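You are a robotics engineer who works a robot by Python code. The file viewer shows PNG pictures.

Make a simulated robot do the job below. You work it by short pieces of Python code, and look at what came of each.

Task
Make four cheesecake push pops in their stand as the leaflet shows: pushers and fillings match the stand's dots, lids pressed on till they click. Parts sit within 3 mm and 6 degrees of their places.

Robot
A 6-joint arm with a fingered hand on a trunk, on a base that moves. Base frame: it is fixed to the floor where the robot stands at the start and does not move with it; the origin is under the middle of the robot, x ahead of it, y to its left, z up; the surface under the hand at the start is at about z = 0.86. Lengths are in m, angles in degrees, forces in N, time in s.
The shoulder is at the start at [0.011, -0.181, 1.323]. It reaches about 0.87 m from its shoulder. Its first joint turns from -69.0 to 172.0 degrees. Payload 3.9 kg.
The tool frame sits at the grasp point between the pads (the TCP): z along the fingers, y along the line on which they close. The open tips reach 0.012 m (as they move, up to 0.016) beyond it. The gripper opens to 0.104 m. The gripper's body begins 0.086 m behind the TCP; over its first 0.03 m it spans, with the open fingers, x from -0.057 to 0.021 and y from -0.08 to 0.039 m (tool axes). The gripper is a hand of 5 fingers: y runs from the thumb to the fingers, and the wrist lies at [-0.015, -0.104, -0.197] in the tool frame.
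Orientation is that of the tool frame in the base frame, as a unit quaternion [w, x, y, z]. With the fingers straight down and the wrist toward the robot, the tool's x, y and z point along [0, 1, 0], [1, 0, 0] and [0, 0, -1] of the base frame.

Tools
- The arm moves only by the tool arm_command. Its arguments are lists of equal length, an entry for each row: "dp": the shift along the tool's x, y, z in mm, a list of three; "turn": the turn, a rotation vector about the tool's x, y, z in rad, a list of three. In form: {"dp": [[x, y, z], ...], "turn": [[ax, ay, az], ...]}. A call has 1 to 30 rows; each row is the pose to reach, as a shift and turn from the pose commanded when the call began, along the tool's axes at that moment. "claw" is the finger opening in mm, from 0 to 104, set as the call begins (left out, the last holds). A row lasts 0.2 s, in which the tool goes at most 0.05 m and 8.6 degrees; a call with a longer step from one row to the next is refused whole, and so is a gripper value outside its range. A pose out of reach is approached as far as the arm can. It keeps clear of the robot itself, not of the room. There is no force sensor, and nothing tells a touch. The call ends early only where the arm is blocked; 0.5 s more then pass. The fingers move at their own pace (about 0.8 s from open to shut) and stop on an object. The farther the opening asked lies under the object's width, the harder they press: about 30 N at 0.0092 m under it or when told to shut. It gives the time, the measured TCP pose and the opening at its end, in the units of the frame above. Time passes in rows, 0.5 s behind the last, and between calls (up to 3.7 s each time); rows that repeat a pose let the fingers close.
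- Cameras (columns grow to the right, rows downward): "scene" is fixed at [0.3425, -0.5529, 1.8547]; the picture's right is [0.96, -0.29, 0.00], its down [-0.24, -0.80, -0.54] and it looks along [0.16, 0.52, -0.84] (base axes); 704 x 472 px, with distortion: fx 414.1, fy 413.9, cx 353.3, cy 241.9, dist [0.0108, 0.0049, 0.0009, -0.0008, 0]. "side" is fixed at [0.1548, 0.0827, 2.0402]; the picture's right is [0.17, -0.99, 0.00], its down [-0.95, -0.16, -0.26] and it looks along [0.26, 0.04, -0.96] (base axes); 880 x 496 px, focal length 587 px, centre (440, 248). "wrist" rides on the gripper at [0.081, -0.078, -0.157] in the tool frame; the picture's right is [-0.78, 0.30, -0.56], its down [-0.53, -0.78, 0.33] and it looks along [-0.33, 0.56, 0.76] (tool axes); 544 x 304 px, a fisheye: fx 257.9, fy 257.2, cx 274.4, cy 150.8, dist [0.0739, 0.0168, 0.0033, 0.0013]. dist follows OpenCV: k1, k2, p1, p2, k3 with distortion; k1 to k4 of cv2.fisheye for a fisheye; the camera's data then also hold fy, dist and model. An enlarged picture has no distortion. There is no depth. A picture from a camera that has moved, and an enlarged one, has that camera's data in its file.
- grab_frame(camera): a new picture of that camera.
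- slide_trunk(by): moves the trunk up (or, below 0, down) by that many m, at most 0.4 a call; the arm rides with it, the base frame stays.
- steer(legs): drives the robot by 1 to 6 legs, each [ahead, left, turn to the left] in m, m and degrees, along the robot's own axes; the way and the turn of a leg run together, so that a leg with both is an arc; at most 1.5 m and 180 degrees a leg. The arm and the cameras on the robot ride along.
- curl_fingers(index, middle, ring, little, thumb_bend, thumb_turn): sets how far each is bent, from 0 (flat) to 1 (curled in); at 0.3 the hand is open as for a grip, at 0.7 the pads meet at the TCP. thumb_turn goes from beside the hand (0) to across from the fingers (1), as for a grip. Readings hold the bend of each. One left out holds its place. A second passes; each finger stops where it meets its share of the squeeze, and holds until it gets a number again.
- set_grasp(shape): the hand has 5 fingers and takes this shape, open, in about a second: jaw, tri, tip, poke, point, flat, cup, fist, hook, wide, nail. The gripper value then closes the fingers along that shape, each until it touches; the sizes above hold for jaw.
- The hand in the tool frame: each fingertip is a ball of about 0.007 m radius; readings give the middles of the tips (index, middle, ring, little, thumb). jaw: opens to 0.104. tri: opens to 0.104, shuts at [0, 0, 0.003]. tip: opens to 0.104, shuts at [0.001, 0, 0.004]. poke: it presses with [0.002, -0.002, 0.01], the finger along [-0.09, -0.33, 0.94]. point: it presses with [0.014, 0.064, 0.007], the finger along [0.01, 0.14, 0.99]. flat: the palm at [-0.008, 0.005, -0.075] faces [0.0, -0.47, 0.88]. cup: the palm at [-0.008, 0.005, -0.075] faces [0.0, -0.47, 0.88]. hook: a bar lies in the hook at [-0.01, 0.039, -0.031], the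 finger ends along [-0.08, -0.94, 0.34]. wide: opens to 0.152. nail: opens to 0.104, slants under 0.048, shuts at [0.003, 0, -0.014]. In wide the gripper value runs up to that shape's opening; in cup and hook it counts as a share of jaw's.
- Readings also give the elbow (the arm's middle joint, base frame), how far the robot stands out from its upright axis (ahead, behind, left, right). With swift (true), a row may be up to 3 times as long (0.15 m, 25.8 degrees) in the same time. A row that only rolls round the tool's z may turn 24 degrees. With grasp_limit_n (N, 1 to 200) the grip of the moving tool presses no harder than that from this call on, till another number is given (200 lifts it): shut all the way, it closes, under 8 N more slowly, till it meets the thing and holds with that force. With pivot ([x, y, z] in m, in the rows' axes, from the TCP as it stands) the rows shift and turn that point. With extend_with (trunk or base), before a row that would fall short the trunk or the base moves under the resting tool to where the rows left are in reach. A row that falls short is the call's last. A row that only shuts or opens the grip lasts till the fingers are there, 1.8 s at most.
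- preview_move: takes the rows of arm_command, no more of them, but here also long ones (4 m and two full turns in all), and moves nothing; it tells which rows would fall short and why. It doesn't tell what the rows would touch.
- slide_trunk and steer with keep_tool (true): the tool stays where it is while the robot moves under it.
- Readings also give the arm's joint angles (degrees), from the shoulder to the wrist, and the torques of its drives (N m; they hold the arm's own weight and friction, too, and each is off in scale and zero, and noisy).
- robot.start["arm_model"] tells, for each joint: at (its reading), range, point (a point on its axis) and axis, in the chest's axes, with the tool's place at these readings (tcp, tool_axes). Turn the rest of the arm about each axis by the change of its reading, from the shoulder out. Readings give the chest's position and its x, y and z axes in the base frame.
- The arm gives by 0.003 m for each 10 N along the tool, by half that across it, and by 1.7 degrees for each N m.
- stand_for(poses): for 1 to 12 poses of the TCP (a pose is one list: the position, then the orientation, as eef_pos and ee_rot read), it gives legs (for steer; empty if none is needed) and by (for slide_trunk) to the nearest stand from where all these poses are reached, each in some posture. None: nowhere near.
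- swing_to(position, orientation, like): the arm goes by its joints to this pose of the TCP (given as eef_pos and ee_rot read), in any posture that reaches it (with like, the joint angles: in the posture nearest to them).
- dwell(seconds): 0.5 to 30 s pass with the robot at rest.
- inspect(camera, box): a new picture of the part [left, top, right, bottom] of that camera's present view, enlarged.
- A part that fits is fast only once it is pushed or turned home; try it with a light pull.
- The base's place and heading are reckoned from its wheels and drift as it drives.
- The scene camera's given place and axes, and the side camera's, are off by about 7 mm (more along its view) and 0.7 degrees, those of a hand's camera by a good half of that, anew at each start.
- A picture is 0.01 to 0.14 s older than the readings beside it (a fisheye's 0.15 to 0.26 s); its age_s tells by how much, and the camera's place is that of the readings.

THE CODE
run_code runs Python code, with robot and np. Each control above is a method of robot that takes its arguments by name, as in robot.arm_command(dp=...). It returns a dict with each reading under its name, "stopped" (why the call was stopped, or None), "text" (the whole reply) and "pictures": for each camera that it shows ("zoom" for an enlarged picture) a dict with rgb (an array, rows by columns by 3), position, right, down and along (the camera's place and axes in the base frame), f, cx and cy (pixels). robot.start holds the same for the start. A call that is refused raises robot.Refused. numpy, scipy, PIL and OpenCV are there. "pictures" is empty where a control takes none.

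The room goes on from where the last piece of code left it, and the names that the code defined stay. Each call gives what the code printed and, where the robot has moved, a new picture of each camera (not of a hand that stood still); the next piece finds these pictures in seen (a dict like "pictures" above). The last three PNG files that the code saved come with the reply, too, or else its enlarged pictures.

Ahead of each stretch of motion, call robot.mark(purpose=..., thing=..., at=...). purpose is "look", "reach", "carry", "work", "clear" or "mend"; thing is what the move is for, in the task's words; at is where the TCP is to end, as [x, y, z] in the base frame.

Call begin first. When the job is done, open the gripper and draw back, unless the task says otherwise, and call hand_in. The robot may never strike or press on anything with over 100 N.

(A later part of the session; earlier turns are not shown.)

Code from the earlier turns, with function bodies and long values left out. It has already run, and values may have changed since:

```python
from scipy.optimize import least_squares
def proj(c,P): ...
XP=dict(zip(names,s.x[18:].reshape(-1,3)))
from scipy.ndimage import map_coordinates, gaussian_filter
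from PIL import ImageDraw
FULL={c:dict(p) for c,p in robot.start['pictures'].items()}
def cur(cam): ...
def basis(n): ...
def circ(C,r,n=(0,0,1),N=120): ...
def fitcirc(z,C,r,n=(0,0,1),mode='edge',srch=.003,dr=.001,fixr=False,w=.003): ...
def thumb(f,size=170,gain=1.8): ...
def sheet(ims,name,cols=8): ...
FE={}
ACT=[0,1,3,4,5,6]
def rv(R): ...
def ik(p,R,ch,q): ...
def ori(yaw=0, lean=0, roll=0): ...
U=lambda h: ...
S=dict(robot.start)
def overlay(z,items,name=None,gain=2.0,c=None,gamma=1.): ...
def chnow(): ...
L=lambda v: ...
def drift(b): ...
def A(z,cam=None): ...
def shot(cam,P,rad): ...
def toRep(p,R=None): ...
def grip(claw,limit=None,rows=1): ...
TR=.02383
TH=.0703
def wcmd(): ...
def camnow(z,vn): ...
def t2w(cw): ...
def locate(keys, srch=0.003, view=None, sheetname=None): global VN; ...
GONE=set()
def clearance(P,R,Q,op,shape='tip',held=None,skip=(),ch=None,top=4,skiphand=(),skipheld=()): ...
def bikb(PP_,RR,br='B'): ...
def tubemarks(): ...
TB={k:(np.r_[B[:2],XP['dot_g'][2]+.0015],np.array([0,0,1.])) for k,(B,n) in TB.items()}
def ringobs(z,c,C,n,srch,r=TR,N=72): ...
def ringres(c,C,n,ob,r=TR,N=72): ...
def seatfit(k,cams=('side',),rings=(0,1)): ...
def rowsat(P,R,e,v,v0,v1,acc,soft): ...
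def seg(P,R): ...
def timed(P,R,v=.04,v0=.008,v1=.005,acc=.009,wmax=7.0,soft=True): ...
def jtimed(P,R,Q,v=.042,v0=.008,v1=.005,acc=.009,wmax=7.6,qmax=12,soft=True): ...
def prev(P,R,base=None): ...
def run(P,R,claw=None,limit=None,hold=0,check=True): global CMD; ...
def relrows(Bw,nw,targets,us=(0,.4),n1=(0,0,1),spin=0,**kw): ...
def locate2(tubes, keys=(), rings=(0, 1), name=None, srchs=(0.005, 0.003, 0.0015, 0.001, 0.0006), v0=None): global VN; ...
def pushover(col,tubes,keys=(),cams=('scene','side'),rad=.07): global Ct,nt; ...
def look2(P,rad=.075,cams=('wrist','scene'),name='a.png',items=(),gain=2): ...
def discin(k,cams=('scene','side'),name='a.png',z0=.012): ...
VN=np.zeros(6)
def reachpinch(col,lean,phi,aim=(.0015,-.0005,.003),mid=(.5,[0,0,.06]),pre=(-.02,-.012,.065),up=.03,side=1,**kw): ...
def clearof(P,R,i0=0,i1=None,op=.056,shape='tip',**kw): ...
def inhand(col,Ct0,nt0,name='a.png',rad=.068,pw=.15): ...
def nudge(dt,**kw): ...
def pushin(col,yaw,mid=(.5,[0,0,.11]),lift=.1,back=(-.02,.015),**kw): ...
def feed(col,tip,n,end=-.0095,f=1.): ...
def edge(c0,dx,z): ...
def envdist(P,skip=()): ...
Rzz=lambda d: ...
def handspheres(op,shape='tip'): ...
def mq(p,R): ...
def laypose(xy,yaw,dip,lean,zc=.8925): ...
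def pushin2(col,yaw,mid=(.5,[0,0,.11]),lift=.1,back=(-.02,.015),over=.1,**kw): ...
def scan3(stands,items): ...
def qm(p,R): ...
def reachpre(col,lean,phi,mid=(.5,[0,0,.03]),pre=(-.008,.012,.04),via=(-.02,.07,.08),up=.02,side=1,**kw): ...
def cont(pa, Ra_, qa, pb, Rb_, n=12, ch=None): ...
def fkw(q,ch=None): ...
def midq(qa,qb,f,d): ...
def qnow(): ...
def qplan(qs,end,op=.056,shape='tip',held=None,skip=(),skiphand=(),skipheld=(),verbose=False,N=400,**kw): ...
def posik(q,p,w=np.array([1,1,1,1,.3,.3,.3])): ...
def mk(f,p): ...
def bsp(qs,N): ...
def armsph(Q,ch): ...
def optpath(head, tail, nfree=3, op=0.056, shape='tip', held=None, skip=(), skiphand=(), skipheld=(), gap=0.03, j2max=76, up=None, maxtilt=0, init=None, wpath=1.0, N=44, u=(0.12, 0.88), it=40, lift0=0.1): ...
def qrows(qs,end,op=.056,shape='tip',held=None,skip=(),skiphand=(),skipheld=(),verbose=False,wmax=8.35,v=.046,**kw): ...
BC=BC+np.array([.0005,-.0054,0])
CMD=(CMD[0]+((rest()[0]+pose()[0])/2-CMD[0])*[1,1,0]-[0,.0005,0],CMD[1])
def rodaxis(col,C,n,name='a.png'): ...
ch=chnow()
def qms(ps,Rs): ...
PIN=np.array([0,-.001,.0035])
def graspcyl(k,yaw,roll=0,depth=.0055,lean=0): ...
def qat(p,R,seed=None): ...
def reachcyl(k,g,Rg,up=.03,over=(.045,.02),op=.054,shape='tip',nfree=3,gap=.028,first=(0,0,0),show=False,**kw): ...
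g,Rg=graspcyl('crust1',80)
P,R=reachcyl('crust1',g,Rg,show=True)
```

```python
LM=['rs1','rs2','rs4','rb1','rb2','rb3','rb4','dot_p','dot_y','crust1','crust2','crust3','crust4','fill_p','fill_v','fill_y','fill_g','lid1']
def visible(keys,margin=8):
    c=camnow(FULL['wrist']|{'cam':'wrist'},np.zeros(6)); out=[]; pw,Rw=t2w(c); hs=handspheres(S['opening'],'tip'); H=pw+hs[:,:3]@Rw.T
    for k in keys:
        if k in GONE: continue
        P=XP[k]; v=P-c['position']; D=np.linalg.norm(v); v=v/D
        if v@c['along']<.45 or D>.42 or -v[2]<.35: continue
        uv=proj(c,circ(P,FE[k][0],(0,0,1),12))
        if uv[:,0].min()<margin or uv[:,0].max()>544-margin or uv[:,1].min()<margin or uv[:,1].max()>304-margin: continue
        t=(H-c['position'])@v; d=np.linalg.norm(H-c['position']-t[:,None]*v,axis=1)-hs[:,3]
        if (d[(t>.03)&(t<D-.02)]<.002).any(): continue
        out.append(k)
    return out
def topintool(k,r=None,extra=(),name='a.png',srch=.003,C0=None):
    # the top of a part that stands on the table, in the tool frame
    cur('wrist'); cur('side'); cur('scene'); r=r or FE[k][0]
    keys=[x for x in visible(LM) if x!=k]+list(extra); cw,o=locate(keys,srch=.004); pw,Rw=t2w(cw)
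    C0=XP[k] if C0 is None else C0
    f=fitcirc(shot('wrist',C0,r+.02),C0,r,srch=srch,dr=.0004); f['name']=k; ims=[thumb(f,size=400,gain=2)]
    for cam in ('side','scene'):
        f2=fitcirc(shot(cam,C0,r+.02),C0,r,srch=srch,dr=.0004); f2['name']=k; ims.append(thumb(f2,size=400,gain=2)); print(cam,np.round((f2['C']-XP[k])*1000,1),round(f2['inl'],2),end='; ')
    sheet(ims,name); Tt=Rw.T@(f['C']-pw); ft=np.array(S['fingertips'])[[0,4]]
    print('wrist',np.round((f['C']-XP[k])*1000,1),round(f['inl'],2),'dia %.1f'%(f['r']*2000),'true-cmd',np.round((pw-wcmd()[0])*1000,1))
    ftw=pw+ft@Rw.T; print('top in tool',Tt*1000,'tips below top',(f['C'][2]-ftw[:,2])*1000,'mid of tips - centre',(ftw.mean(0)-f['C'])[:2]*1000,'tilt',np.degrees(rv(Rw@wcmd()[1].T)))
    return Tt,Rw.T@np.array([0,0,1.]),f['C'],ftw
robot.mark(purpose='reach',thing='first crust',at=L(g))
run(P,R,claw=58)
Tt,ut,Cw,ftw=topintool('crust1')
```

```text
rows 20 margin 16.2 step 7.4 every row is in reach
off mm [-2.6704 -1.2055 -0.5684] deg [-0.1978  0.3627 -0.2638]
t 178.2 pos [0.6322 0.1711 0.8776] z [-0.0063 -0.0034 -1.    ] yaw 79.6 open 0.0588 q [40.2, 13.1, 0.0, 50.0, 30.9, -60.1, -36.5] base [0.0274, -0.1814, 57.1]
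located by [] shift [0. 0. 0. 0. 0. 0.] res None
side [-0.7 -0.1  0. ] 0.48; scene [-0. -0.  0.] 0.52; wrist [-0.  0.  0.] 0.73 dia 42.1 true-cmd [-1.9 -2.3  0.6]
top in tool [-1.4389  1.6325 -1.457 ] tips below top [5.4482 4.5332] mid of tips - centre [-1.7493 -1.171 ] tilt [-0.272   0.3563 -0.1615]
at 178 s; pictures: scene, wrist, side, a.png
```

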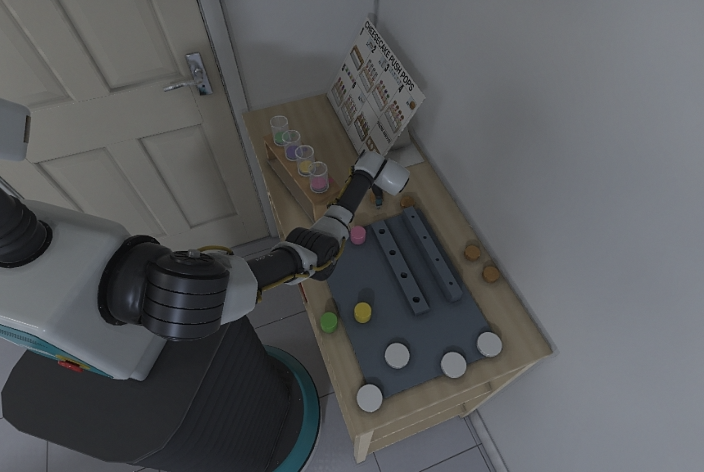

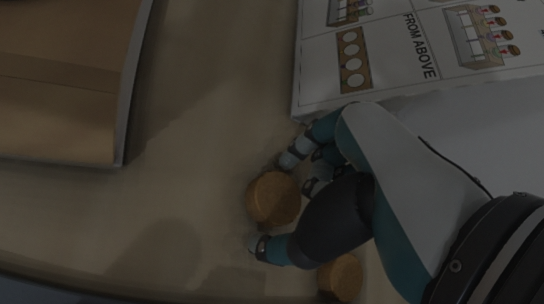

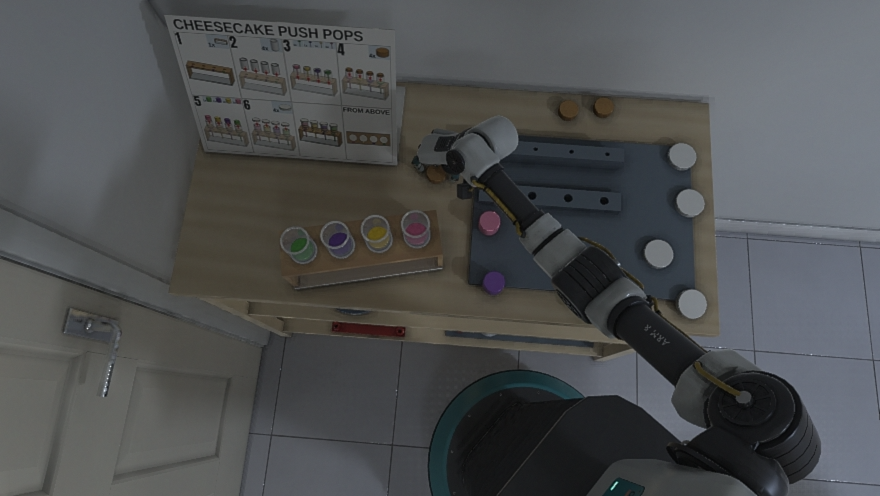

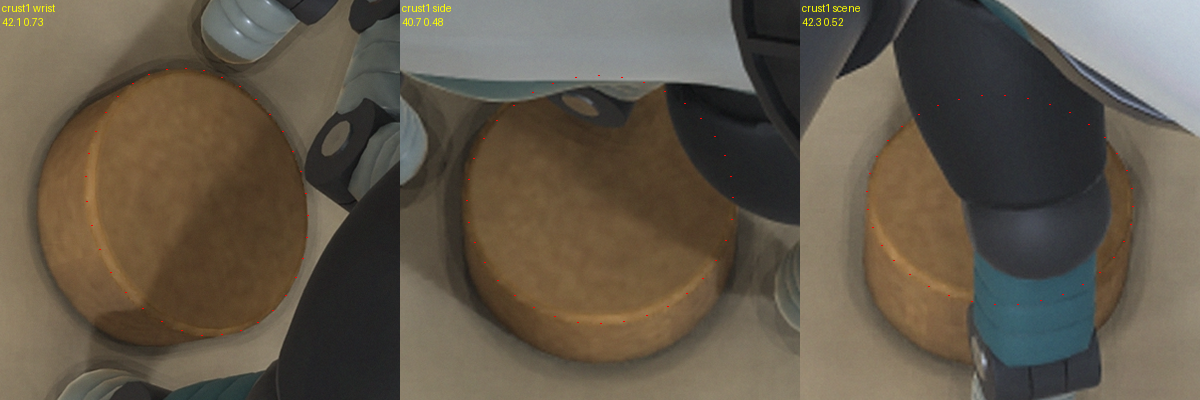

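```python
CMD=(CMD[0]+[-.0015,-.0005,0],CMD[1])
def closeon(Cw,ftw,depth=.0055,limit=5,thr=.0009):
    d=np.r_[(Cw-ftw.mean(0))[:2],(Cw[2]-depth-ftw[:,2].mean())]; print('correction',d*1000)
    if np.linalg.norm(d)<thr: grip(0,limit=limit)
    else:
        run(np.array([CMD[0]+d*.85,CMD[0]+d]),np.array([CMD[1]]*2),claw=0,limit=limit,hold=4); print(S['fingertips'],S['bend'])
closeon(Cw,ftw)
Tt,ut,Cw,ftw=topintool('crust1')
```

```text
correction [ 1.7493  1.171  -0.5093]
rows 6 margin 36.3 step 0.2 every row is in reach
off mm [-0.5197 -1.3765 -1.2591] deg [-0.1978  0.3627 -0.2638]
t 179.9 pos [0.6346 0.1716 0.8764] z [-0.0063 -0.0034 -1.    ] yaw 79.6 open 0.0345 q [40.9, 13.2, 0.0, 48.6, 31.1, -59.6, -37.0] base [0.0274, -0.1814, 57.1]
[[0.0, 0.0236, 0.0039], [-0.0082, -0.0039, -0.0524], [-0.0246, -0.0073, -0.0607], [-0.0362, -0.0079, -0.0655], [0.0002, -0.0279, 0.0025]] [0.56, 0.97, 0.99, 1.0, 0.55, 1.0]
located by [] shift [0. 0. 0. 0. 0. 0.] res None
side [-0.1 -0.8  0. ] 0.41; scene [-0.1 -1.3  0. ] 0.41; wrist [ 0.7 -1.6  0. ] 0.71 dia 41.9 true-cmd [ 1.3 -2.3 -0.5]
top in tool [ 0.8598 -1.1277 -2.9584] tips below top [7.0139 5.296 ] mid of tips - centre [ 0.5377 -1.1733] tilt [-0.3094  0.2826 -0.1316]
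at 180 s; pictures: scene, wrist, side, a.png
```

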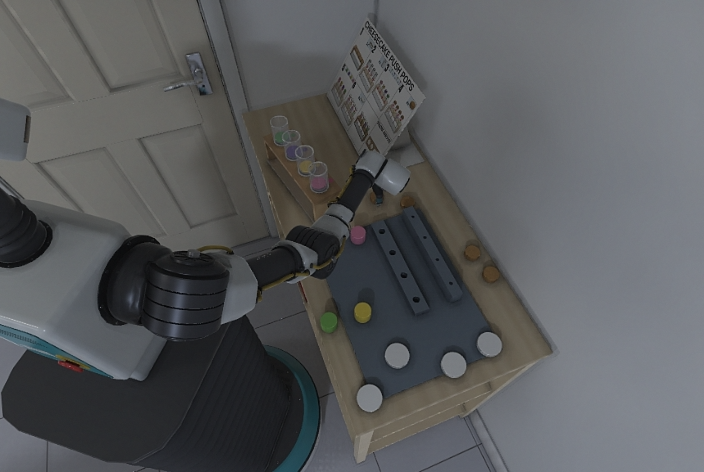

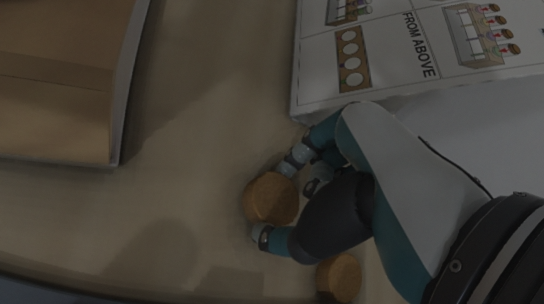

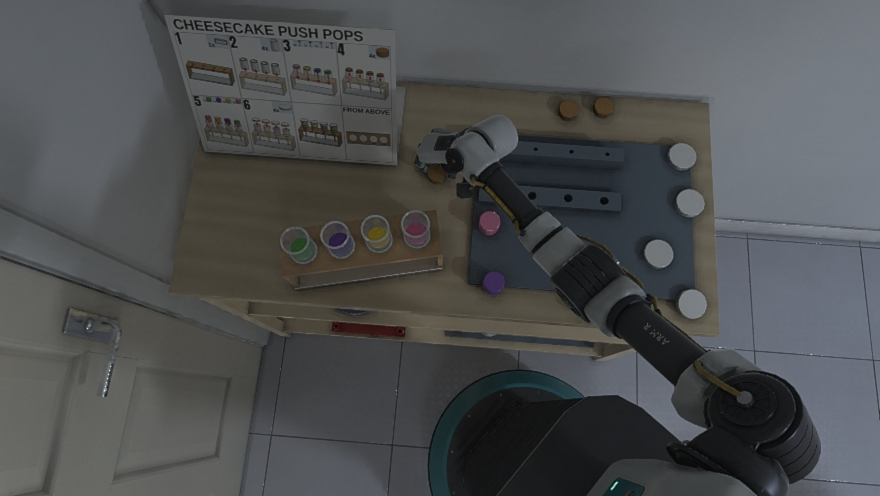

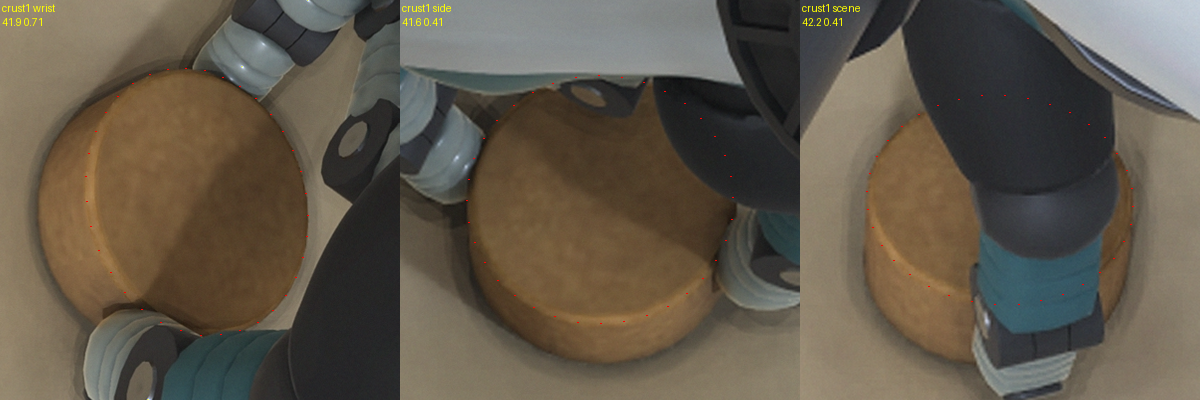

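```python
RIM=.072
def placecyl(tube,Tt,ut,yaw,ztop):
    # tool pose with the part's axis plumb on the tube's, its top ztop over the lower ring
    yv=np.array([0,1.,0]); yv=yv-ut*(yv@ut); yv/=np.linalg.norm(yv); Mt=np.c_[ut,yv,np.cross(ut,yv)]
    yw=np.array([np.cos(np.radians(yaw)),np.sin(np.radians(yaw)),0]); up=np.array([0,0,1.]); R=np.c_[up,yw,np.cross(up,yw)]@Mt.T
    return TB[tube][0]+U(ztop)-R@Tt,R
def heldcyl(Tt,ut,r,H): return [tuple(q)+(.003,) for h in (.003,H-.003) for q in circ(Tt-ut*h,r-.003,ut,10)]
def carrycyl(k,tube,yaw,r,H,gapz=.007,up=.035,over=(.04,.018),op=.042,shape='tip',nfree=3,gap=.026,show=False,maxtilt=12,first=(0,0,0),**kw):
    b,Rb=placecyl(tube,Tt,ut,yaw,RIM+gapz+H); a,R0=wcmd(); q0=qnow(); qb=qat(b,Rb); held=heldcyl(Tt,ut,r,H)
    head=[cont(a,R0,q0,a+U(up*.5),R0),cont(a,R0,q0,a+U(up)+first,R0)]; tail=[cont(b,Rb,qb,b+U(h),Rb) for h in over]+[qb]
    qs=optpath(head,tail,nfree=nfree,op=op,shape=shape,held=held,skip=(k,),gap=gap,u=(.3,.68),up=ut,maxtilt=maxtilt,**kw)
    P,R=qrows(qs,(b,Rb),op=op,shape=shape,held=held,skip=(k,),skiphand=('table',),skipheld=('table',),verbose=show); print('  most tilt %.0f'%np.degrees(np.arccos((R@ut)[:,2].min())),prev(P,R)); return P,R,b
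Tt=np.array([.0006,-.0009,-.0025]); CH=.0167
P,R,b=carrycyl('crust1','g',100,.021,CH,show=True)
```

```text
rows 17 margin 7.0 step 4.0 j2 max 14 end [ 61. -16.  45.  11. -75. -31.]
  clear [(7, 'held', 'tube g', 'row 16', 'sph 10'), (11, 'hand', 'tube g', 'row 16', 'sph 0'), (19, 'hand', 'tube v', 'row 16', 'sph 11'), (27, 'held', 'tube v', 'row 8', 'sph 10')]
[[ 635  173  886   42   13   49   31  -60  -37]
 [ 633  176  902   41   14   52   31  -63  -36]
 [ 623  189  921   42   12   55   30  -66  -34]
 [ 606  210  941   44   10   56   28  -69  -33]
 [ 583  235  965   46    7   56   26  -73  -32]
 [ 559  262  991   49    4   56   24  -75  -31]
 [ 535  289 1018   53    1   55   22  -77  -30]
 [ 512  314 1047   56   -2   53   21  -79  -30]
 [ 485  339 1072   59   -6   52   19  -79  -29]
 [ 453  360 1086   61  -10   50   16  -80  -29]
 [ 424  375 1093   62  -13   48   13  -79  -29]
 [ 404  385 1089   63  -16   47   11  -78  -30]
 [ 400  387 1074   62  -16   45   11  -76  -30]
 [ 400  387 1067   61  -16   45   11  -75  -31]
 [ 400  387 1065   61  -16   45   11  -75  -31]
 [ 400  386 1065   61  -16   45   11  -75  -31]
 [ 400  386 1065   61  -16   45   11  -75  -31]]
  most tilt 4 (True, 'every row is in reach')
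at 180 s; pictures: scene, wrist, side
```

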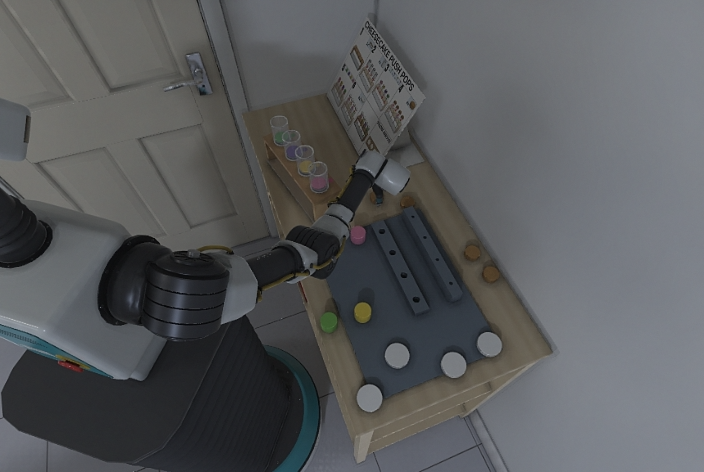

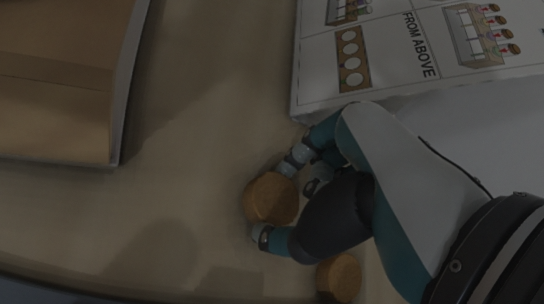

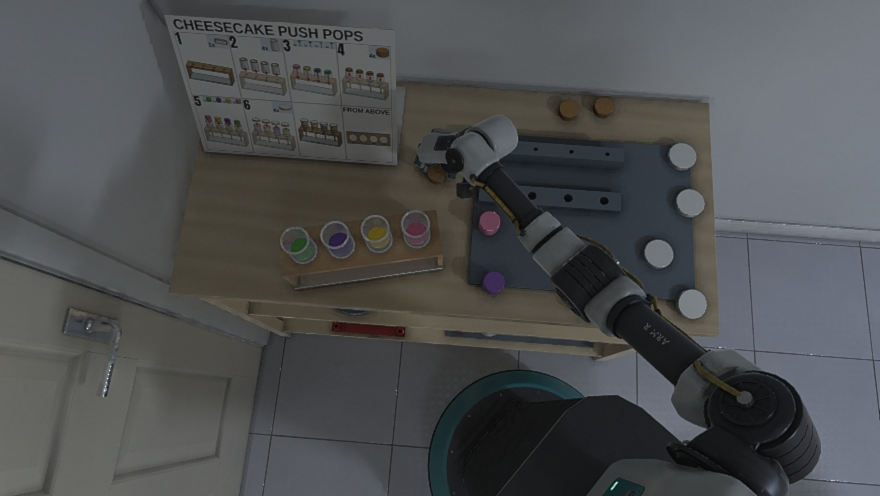

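```python
def cylout(c,T,u,r,H,e=.0008,n=48):
    # outline points of a cylinder (top middle T, axis u): pixels, outward normals, kind
    a,b,_=basis(u); th=np.linspace(0,2*np.pi,n,endpoint=False); rad=np.cos(th)[:,None]*a+np.sin(th)[:,None]*b
    out=[]
    for h,sg in ((e,1),(H-e,-1)):
        Cc=T-u*h+rad*(r-e); tg=np.cross(u,rad); v=Cc-c['position']; v/=np.linalg.norm(v,axis=1)[:,None]
        N=np.cross(v,tg); N/=np.linalg.norm(N,axis=1)[:,None]; N*=np.sign((N*(rad+sg*u)).sum(1))[:,None]
        sil=((N*rad).sum(1)>0)&(N@u*sg>0); out.append((Cc+N*e,N,sil))
    w=T-u*H/2-c['position']; w=w-u*(w@u); D=np.linalg.norm(w); w/=D; s=np.cross(u,w); hs=np.linspace(.15,.85,max(3,int(H/.003)))
    for sg in (1,-1):
        N=sg*s*np.sqrt(1-(r/D)**2)-w*r/D; out.append((T-u*(hs*H)[:,None]+N*r,np.tile(N,(len(hs),1)),np.ones(len(hs),bool)))
    X=np.concatenate([o[0] for o in out]); N=np.concatenate([o[1] for o in out]); sil=np.concatenate([o[2] for o in out])
    uv=proj(c,X); n2=proj(c,X+N*.0005)-uv; return uv,n2/np.linalg.norm(n2,axis=1)[:,None],sil,X
def handmask(c,X,pw,Rw,op,shape='tip',pad=.002):
    hs=handspheres(op,shape); Hs=pw+hs[:,:3]@Rw.T; r=hs[:,3]
    mids=[(Hs[i]+Hs[i+1])/2 for i in range(len(Hs)-1) if np.linalg.norm(Hs[i]-Hs[i+1])<.035]; rm=[(r[i]+r[i+1])/2 for i in range(len(Hs)-1) if np.linalg.norm(Hs[i]-Hs[i+1])<.035]
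    Hs=np.r_[Hs,mids]; r=np.r_[r,rm]; v=X-c['position']; D=np.linalg.norm(v,axis=1); v=v/D[:,None]; t=v@(Hs-c['position']).T
    d=np.sqrt(np.maximum(((Hs-c['position'])**2).sum(1)[None]-t**2,0))-r[None]
    return ((d<pad)&(t>.04)&(t<D[:,None]+.004)).any(1)
def fitcyl(zc,T,u,r,H,prior,hand=None,srchs=(.003,.0015,.0008),e=.0008,name=None,extra=()):
    T=np.array(T,float); u=np.array(u,float)
    LG=[np.log(gaussian_filter(z['rgb'].astype(float),(1.2,1.2,0))+12) for z,c in zc]
    for sr in srchs:
        ob=[]
        for (z,c),Lg in zip(zc,LG):
            uv,N,sil,X=cylout(c,T,u,r,H,e); k=c['f']/((T-c['position'])@c['along']); d=np.arange(-sr*k-1.5,sr*k+1.6,.25)
            Y=uv[:,None]+d[None,:,None]*N[:,None]; V=np.stack([map_coordinates(Lg[...,j],[Y[...,1],Y[...,0]],order=1,mode='nearest') for j in range(3)],-1)
            G=V[:,:-8]-V[:,8:]; Gm=G.mean(-1,keepdims=True); g=np.sqrt((Gm[...,0]**2)*.6+((G-Gm)**2).sum(-1)*3); dd=d[4:-4]; g=g*np.exp(-.5*(dd/(sr*k*1.2))**2)
            m=g.max(1); W=np.maximum(g-.6*m[:,None],1e-9)*(np.abs(dd[None]-dd[g.argmax(1)][:,None])<2.5); ee=(W*dd).sum(1)/W.sum(1)
            Hh,Wd=z['rgb'].shape[:2]; ok=sil&(m>.035)&(uv[:,0]>3)&(uv[:,0]<Wd-3)&(uv[:,1]>3)&(uv[:,1]<Hh-3)
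            if hand: ok&=~handmask(c,X,*hand)
            ob.append((c,ok,(uv+ee[:,None]*N)[ok],N[ok],k))
        a,b,_=basis(u)
        def un(x):
            m=u+a*x[3]+b*x[4]; return T+x[:3],m/np.linalg.norm(m)
        def rs(Tc,m): return [((cylout(c,Tc,m,r,H,e)[0][ok]-Q)*N).sum(1)/k for c,ok,Q,N,k in ob]
        o=least_squares(lambda x:np.concatenate(rs(*un(x))+[prior(*un(x))]),np.zeros(5),loss='cauchy',f_scale=max(.00018,sr/5),x_scale=[.001]*3+[.02]*2); T,u=un(o.x)
    inl=[(len(x),round(float((np.abs(x)<.0003).mean()),2) if len(x) else 0) for x in rs(T,u)]
    if name:
        ims=[]
        for (z,c),o_ in zip(zc,ob):
            im=overlay(z,list(extra),gain=2,c=c); d=ImageDraw.Draw(im); uv,N,sil,X=cylout(c,T,u,r,H,e)
            for p,ok in zip(uv[sil],o_[1][sil]): d.ellipse([p[0]-.8,p[1]-.8,p[0]+.8,p[1]+.8],fill=(0,255,255) if ok else (90,90,255))
            w,hh=im.size; ims.append(im.crop((w//2-272,hh//2-272,w//2+272,hh//2+272)))
        sheet(ims,name,3)
    return T,u,inl
def cylover(tube,r,H,tubes='gvyp',cams=(),shape='tip',e=.0008,v0=None,pw_=.15,pu=.002):
    cur('side');cur('scene')
    cw=locate2(list(tubes),name='b.png',v0=v0); pw,Rw=t2w(cw); T0,u0=pw+Rw@Tt,Rw@ut; B=TB[tube][0]
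    zc=[(q,A(q)) for q in [shot(c,T0-U(H*.7),.045) for c in ('wrist',)+tuple(cams)]]
    T,u,inl=fitcyl(zc,T0,u0,r,H,lambda T,m:np.r_[np.tile((T-T0)*pw_,4),np.tile((m-u0)*pu,4)],hand=(pw,Rw,S['opening']+.004,shape),e=e,name='a.png',extra=[('circ',B+U(TH),TR)])
    print('true-cmd',np.round((pw-wcmd()[0])*1000,1),'| as gripped: bottom-rim',np.round((T0-u0*H-B-U(RIM))*1000,1),'tilt',np.round(np.degrees(u0[:2]),1))
    print('fitted: bottom-rim',np.round((T-u*H-B-U(RIM))*1000,1),'tilt',np.round(np.degrees(u[:2]),1),inl,'in tool',np.round(Rw.T@(T-pw)*1000,1)); return T,u,T0,u0
robot.mark(purpose='carry',thing='first crust',at=L(b))
run(P,R)
GONE.add('crust1') if isinstance(GONE,set) else GONE.append('crust1')
T,u,T0,u0=cylover('g',.02085,CH,'gvy',cams=('side','scene'))
```

```text
rows 17 margin 7.0 step 4.0 every row is in reach
off mm [ 0.2999  0.4015 -1.252 ] deg [-0.2343  0.3584 -0.4197]
t 183.7 pos [0.4005 0.3869 1.0635] z [-0.0091 -0.0108 -0.9999] yaw 99.4 open 0.0345 q [61.1, -16.1, 0.0, 44.7, 10.6, -75.0, -30.1] base [0.0274, -0.1814, 57.1]
rings [0.51, 0.46, 0.49, 0.97] [] shift [ 1.2 -0.4 -0.1 -0.1 -1.1  0.2]
true-cmd [ 2.1 -0.   0.5] | as gripped: bottom-rim [ 2.  -0.1  7.5] tilt [0.4 0.3]
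fitted: bottom-rim [2.1 0.3 7.4] tilt [-1.1 -1.6] [(42, 0.93), (22, 0.95), (34, 0.79)] in tool [ 0.9 -1.  -2.3]
at 184 s; pictures: scene, wrist, side, b.png, a.png
```

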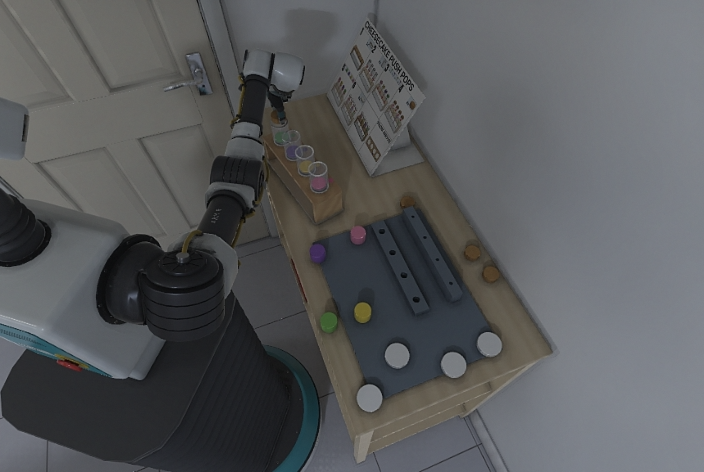

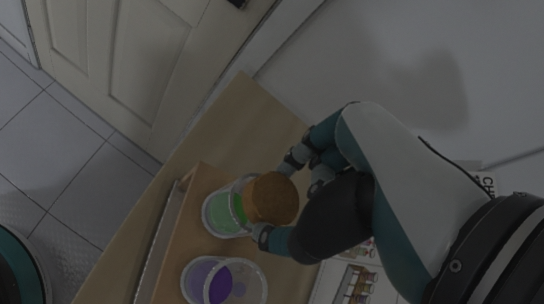

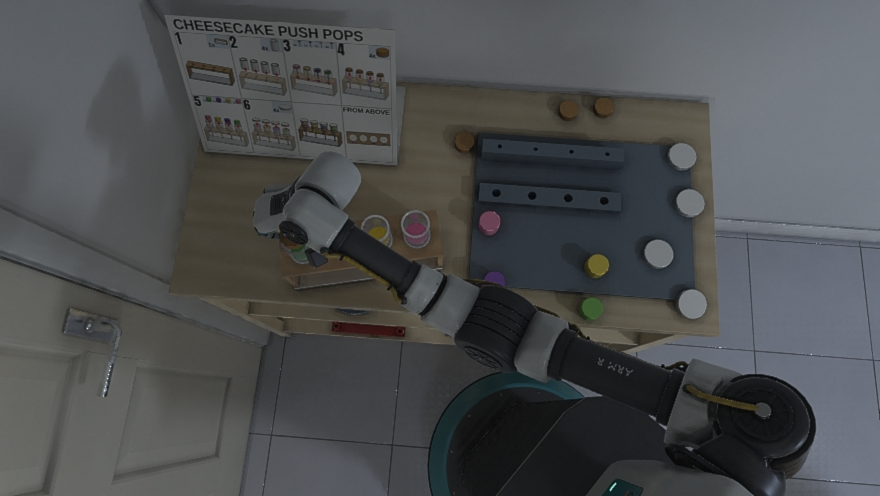

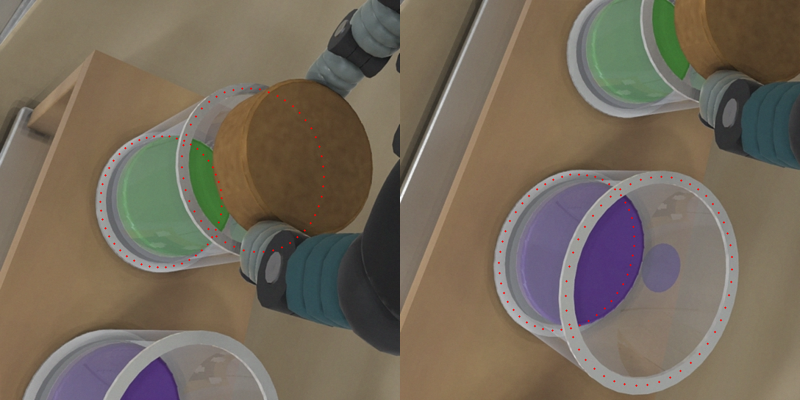

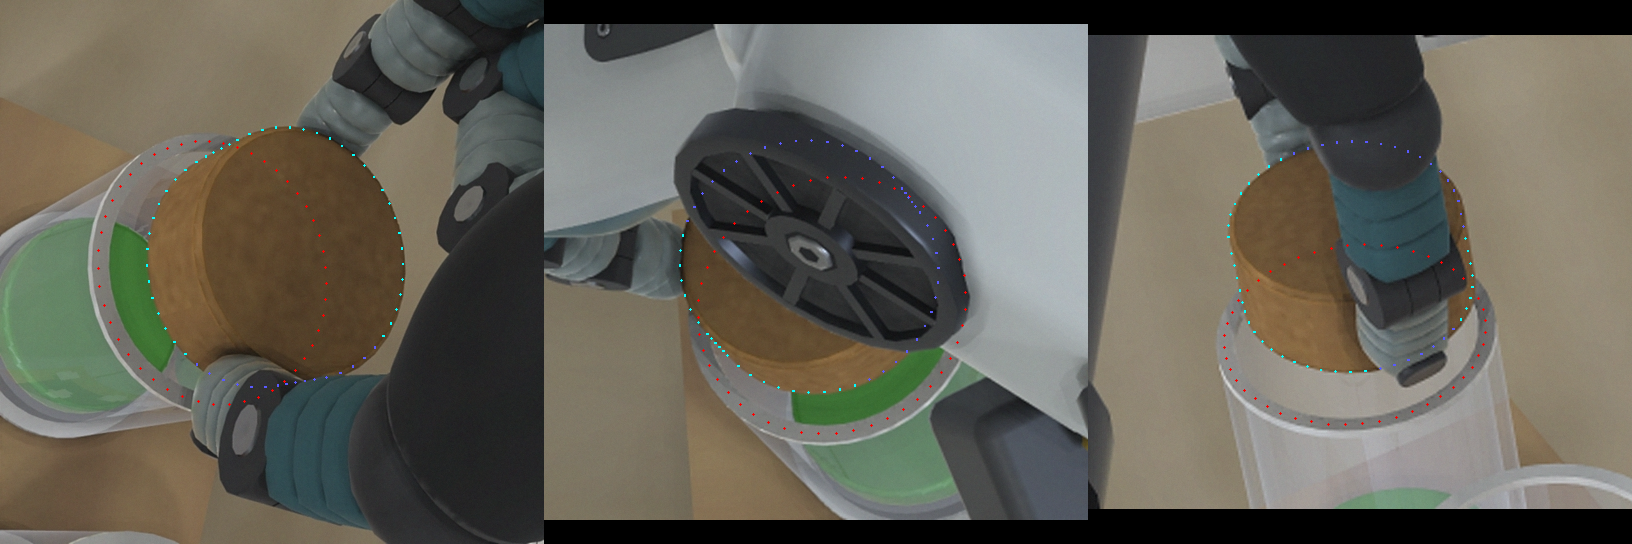

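```python
def dip(tube,T,u,H,end=-.003,fu=1.,v=.004):
    B=TB[tube][0]; bot=T-u*H; z0=(bot-B)[2]-RIM
    P,R=relrows(bot,u,[B+U(RIM+z0*.75),B+U(RIM+z0*.45),B+U(RIM),B+U(RIM+end)],us=(0,.3),v=v,v0=.004,acc=.003); run(P,R)
um=(u+u0)/2; um/=np.linalg.norm(um)
robot.mark(purpose='carry',thing='first crust',at=L(wcmd()[0]-U(.0104)))
dip('g',T-u*CH+um*CH,um,CH)
T,u,T0,u0=cylover('g',.02085,CH,'gv',cams=('side','scene'))
```

```text
rows 6 margin 7.0 step 0.5 every row is in reach
off mm [ 0.1977  0.865  -1.9007] deg [ 0.0838  0.3075 -0.4223]
t 185.4 pos [0.3984 0.3872 1.0525] z [-0.0146 -0.0172 -0.9997] yaw 99.4 open 0.0345 q [60.9, -16.1, 0.0, 43.2, 10.6, -73.8, -30.2] base [0.0274, -0.1814, 57.1]
rings [0.49, 0.25, 0.49, 0.99] [] shift [ 0.8 -0.3 -1.  -1.  -2.  -0.1]
true-cmd [ 2.4 -0.6  0.3] | as gripped: bottom-rim [ 0.3 -0.9 -3.1] tilt [0.6 0.7]
fitted: bottom-rim [ 0.3 -0.5 -3.2] tilt [-1.   0.5] [(42, 0.86), (22, 0.73), (33, 0.76)] in tool [ 0.9 -0.5 -2.3]
at 185 s; pictures: scene, wrist, side, b.png, a.png
```

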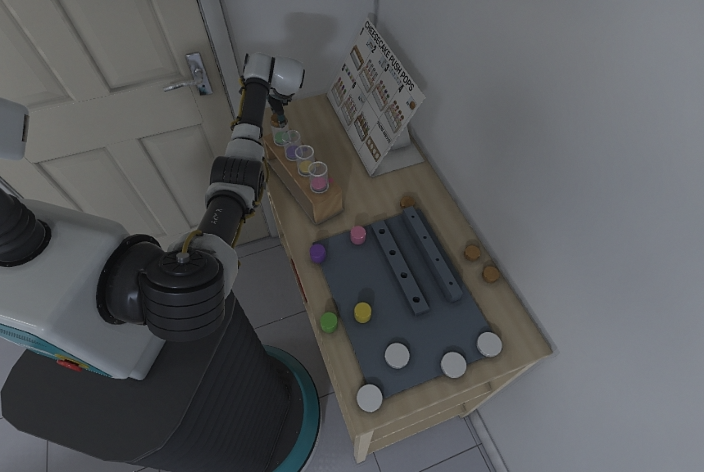

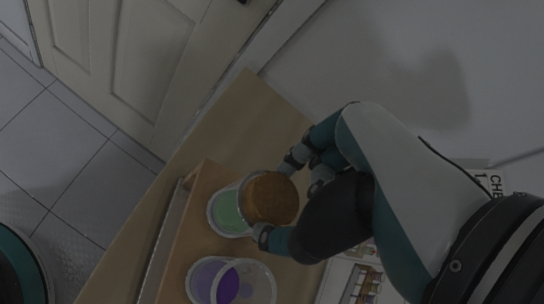

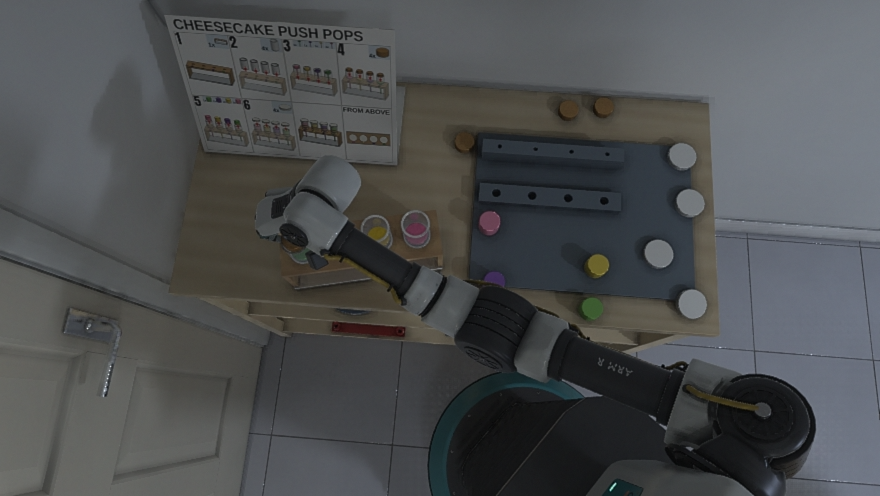

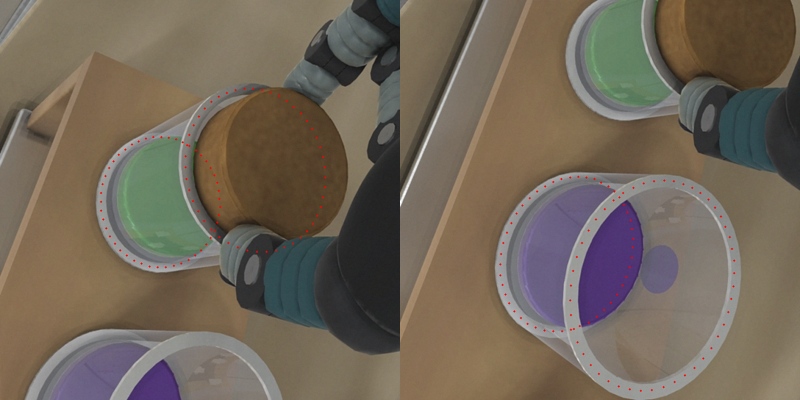

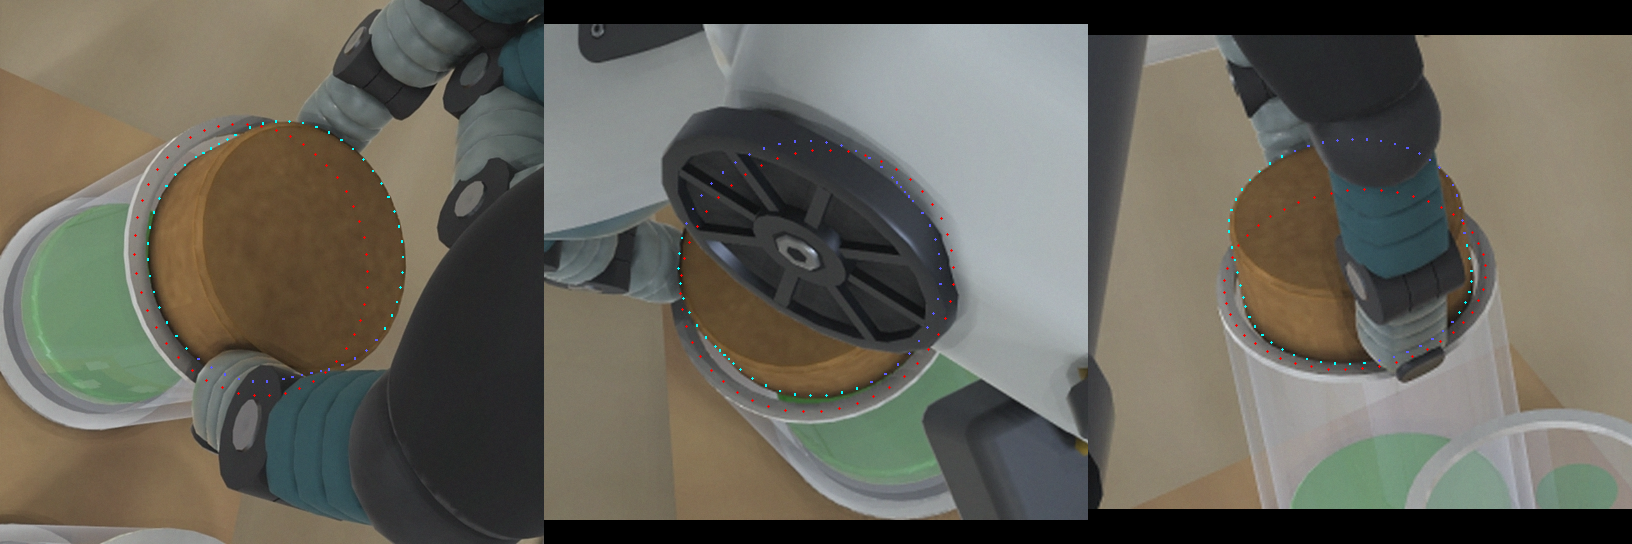

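```python
def restin(tube,ztop,r,H,cams=('scene','wrist'),e=.0008,name='a.png'):
    B=TB[tube][0]; T0=B+U(ztop); up=np.array([0,0,1.]); pw,Rw=t2w(camnow(FULL['wrist']|{'cam':'wrist'},VN))
    zc=[(q,A(q)) for q in [shot(c,B+U(.04),.055) for c in cams] if q is not None]
    T,u,inl=fitcyl(zc,T0,up,r,H,lambda T,m:np.r_[np.tile((T-T0)[:2]*.1,2),np.tile((m-up)*.002,2)],hand=(pw,Rw,S['opening'],'tip'),e=e,name=name,srchs=(.004,.002,.001))
    print('in tube',tube,'top',np.round((T-B)*1000,1),'tilt',np.round(np.degrees(u[:2]),1),inl); return T,u
robot.mark(purpose='clear',thing='first crust',at=L(wcmd()[0]))
grip(54)
cur('side');cur('scene');cw=locate2(['g','v'])
restin('g',.0152+CH,.02085,CH)
```

```text
t 186.7 pos [0.3982 0.3872 1.0527] z [-0.0146 -0.0172 -0.9997] yaw 99.4 open 0.0549 q [60.9, -16.2, 0.0, 43.2, 10.6, -73.8, -30.2] base [0.0274, -0.1814, 57.1]
[[0.0004, 0.0337, 0.0058], [-0.0086, -0.004, -0.0475], [-0.0241, -0.0068, -0.056], [-0.0357, -0.0082, -0.0617], [0.0005, -0.0364, 0.0026]] [0.48, 0.93, 0.96, 0.97, 0.48, 1.0]
rings [0.54, 0.69, 0.49, 0.93] [] shift [ 0.1 -0.4 -0.3 -0.8 -1.8  0.7]
in tube g top [ 0.2  0.3 32.2] tilt [-0.6 -2.2] [(48, 0.71), (57, 0.63)]
at 187 s; pictures: scene, wrist, side, a.png
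```

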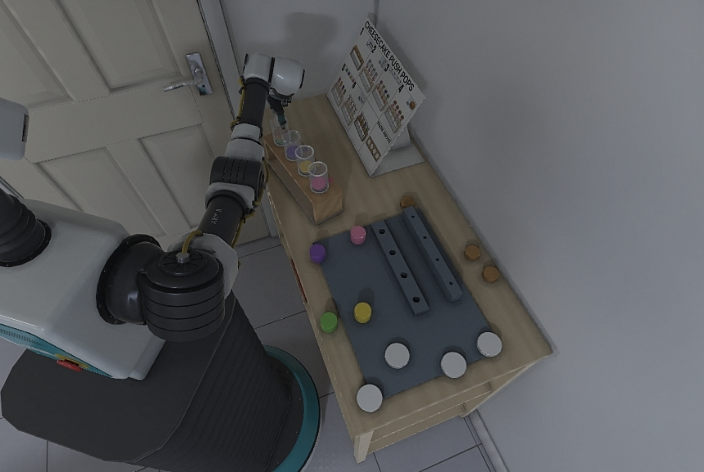

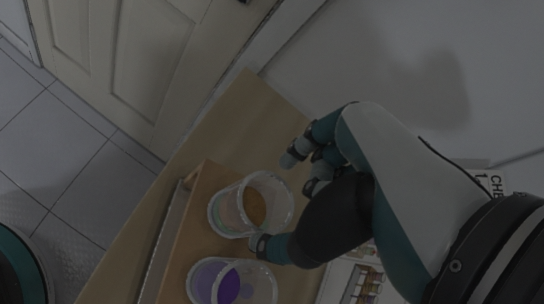

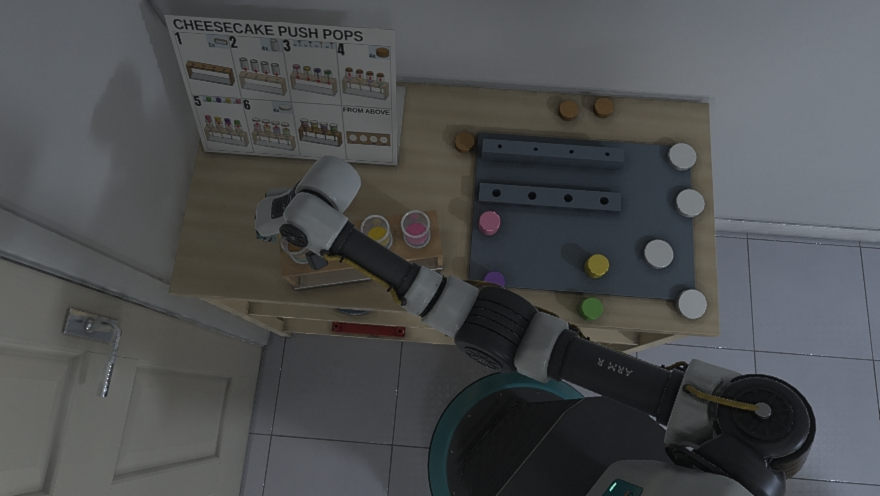

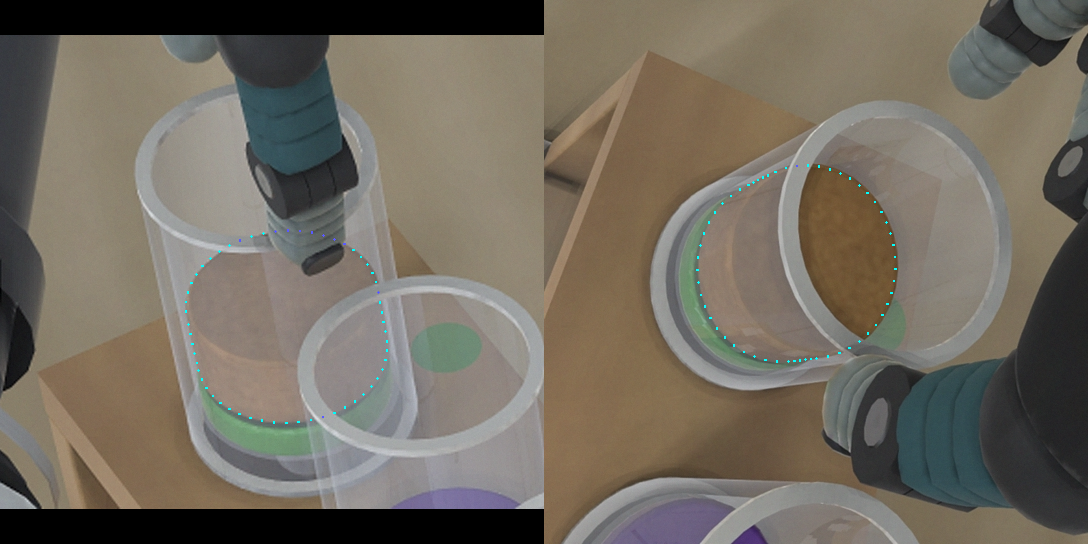

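```python
g,Rg=graspcyl('crust2',17,depth=.005)
P,R=reachcyl('crust2',g,Rg,op=.057,show=True)
z=shot('side',XP['crust2'],.07); overlay(z,[('ball',g+Rg@np.array([0,s*.036,.0035]),.007) for s in (1,-1)],name='a.png')
```

```text
rows 19 margin 7.1 step 6.8 j2 max 11 end [ 43.  11.  36. -16. -49.  42.]
  clear [(7, 'hand', 'crust2', 'row 15', 'sph 11'), (10, 'hand', 'tray', 'row 18', 'sph 11'), (12, 'hand', 'tube g', 'row 0', 'sph 0'), (12, 'hand', 'tube v', 'row 3', 'sph 11')]
[[ 400  386 1063   61  -16   45   11  -75  -30]
 [ 411  380 1071   61  -15   46   10  -77  -28]
 [ 430  369 1069   60  -14   48    9  -78  -24]
 [ 455  354 1062   59  -11   49    8  -78  -19]
 [ 484  335 1050   57   -9   51    6  -78  -14]
 [ 512  314 1036   55   -7   52    3  -77   -7]
 [ 540  292 1021   53   -5   53    0  -76   -1]
 [ 567  268 1004   51   -2   54   -3  -74    5]
 [ 596  242  987   48    0   54   -5  -72   12]
 [ 626  214  969   46    3   53   -8  -69   19]
 [ 657  185  952   44    6   52  -10  -66   26]
 [ 685  157  936   43    9   50  -11  -62   32]
 [ 705  136  920   42   11   47  -13  -59   37]
 [ 715  125  901   42   11   42  -14  -54   40]
 [ 716  123  886   43   11   38  -15  -51   41]
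 [ 716  123  880   43   11   36  -16  -49   42]
 [ 716  123  879   43   11   36  -16  -49   42]
 [ 716  123  879   43   11   36  -16  -49   42]
 [ 716  123  879   43   11   36  -16  -49   42]]
(True, 'every row is in reach')
at 187 s; pictures: scene, wrist, side, a.png
```

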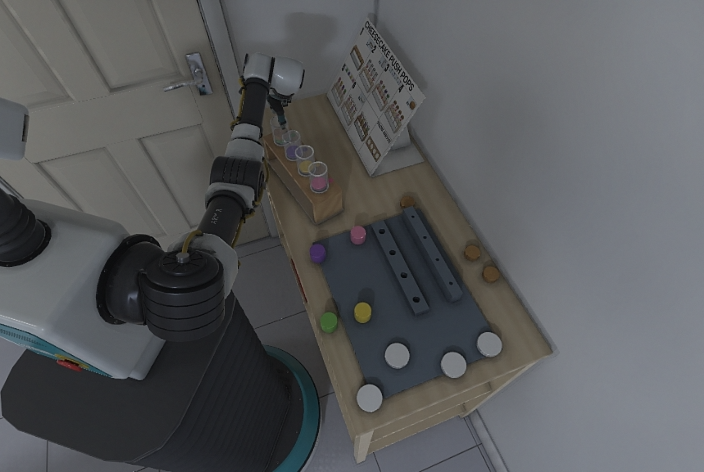

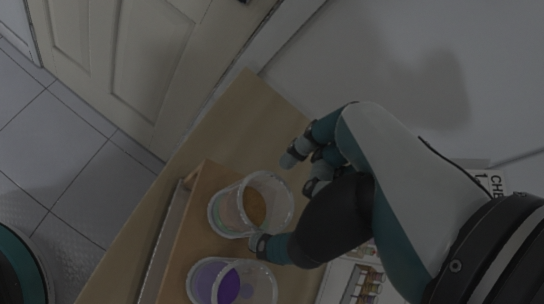

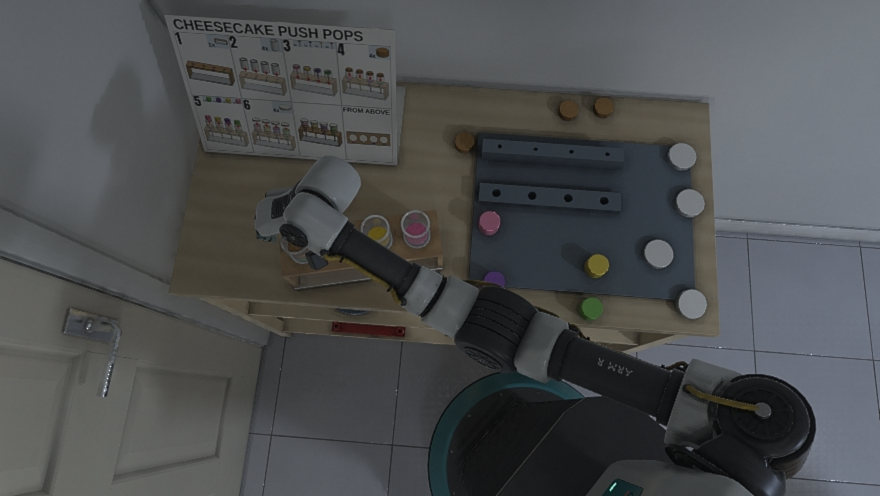

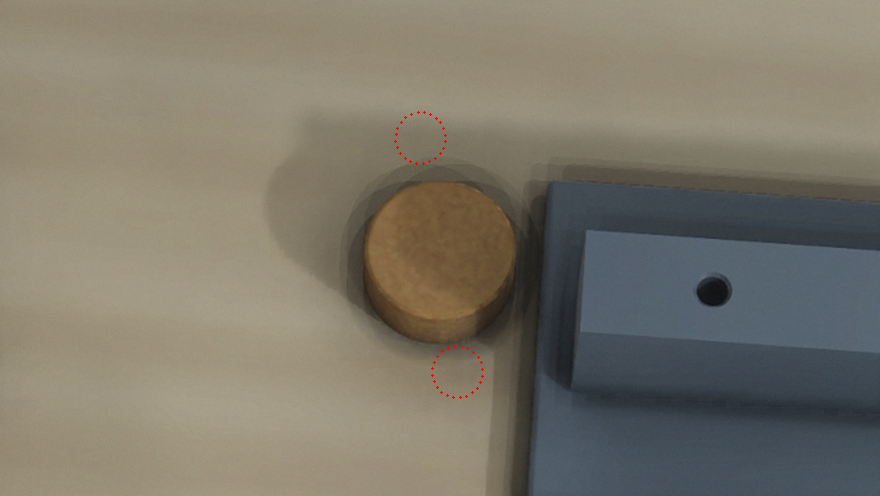

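```python
P,R=reachcyl('crust2',g,Rg,op=.057,up=.048)
robot.mark(purpose='reach',thing='second crust',at=L(g))
run(P,R,claw=57)
Tt,ut,Cw,ftw=topintool('crust2')
```

```text
rows 19 margin 7.1 step 7.5 j2 max 11 end [ 43.  11.  36. -16. -49.  42.]
  clear [(7, 'hand', 'crust2', 'row 15', 'sph 11'), (10, 'hand', 'tray', 'row 18', 'sph 11'), (12, 'hand', 'tube g', 'row 0', 'sph 0'), (14, 'hand', 'tube v', 'row 0', 'sph 11')]
(True, 'every row is in reach')
rows 19 margin 7.1 step 7.5 every row is in reach
off mm [-1.4523 -3.0217 -1.2632] deg [-0.2997  0.3652 -0.4025]
t 190.5 pos [0.7144 0.1201 0.8774] z [-0.0064 -0.0052 -1.    ] yaw 16.4 open 0.0598 q [42.5, 10.9, 0.0, 37.3, -16.1, -50.8, 42.1] base [0.0274, -0.1814, 57.1]
located by [] shift [0. 0. 0. 0. 0. 0.] res None
side [0.2 0.8 0. ] 0.42; scene [0.1 0.9 0. ] 0.28; wrist [-0.4  1.1  0. ] 0.77 dia 41.6 true-cmd [-0.2 -1.9 -1.3]
top in tool [ 2.9822 -0.3062 -2.8308] tips below top [8.201  5.1285] mid of tips - centre [ 0.4848 -2.9989] tilt [-0.3771  0.3719 -0.292 ]
at 191 s; pictures: scene, wrist, side, a.png
```

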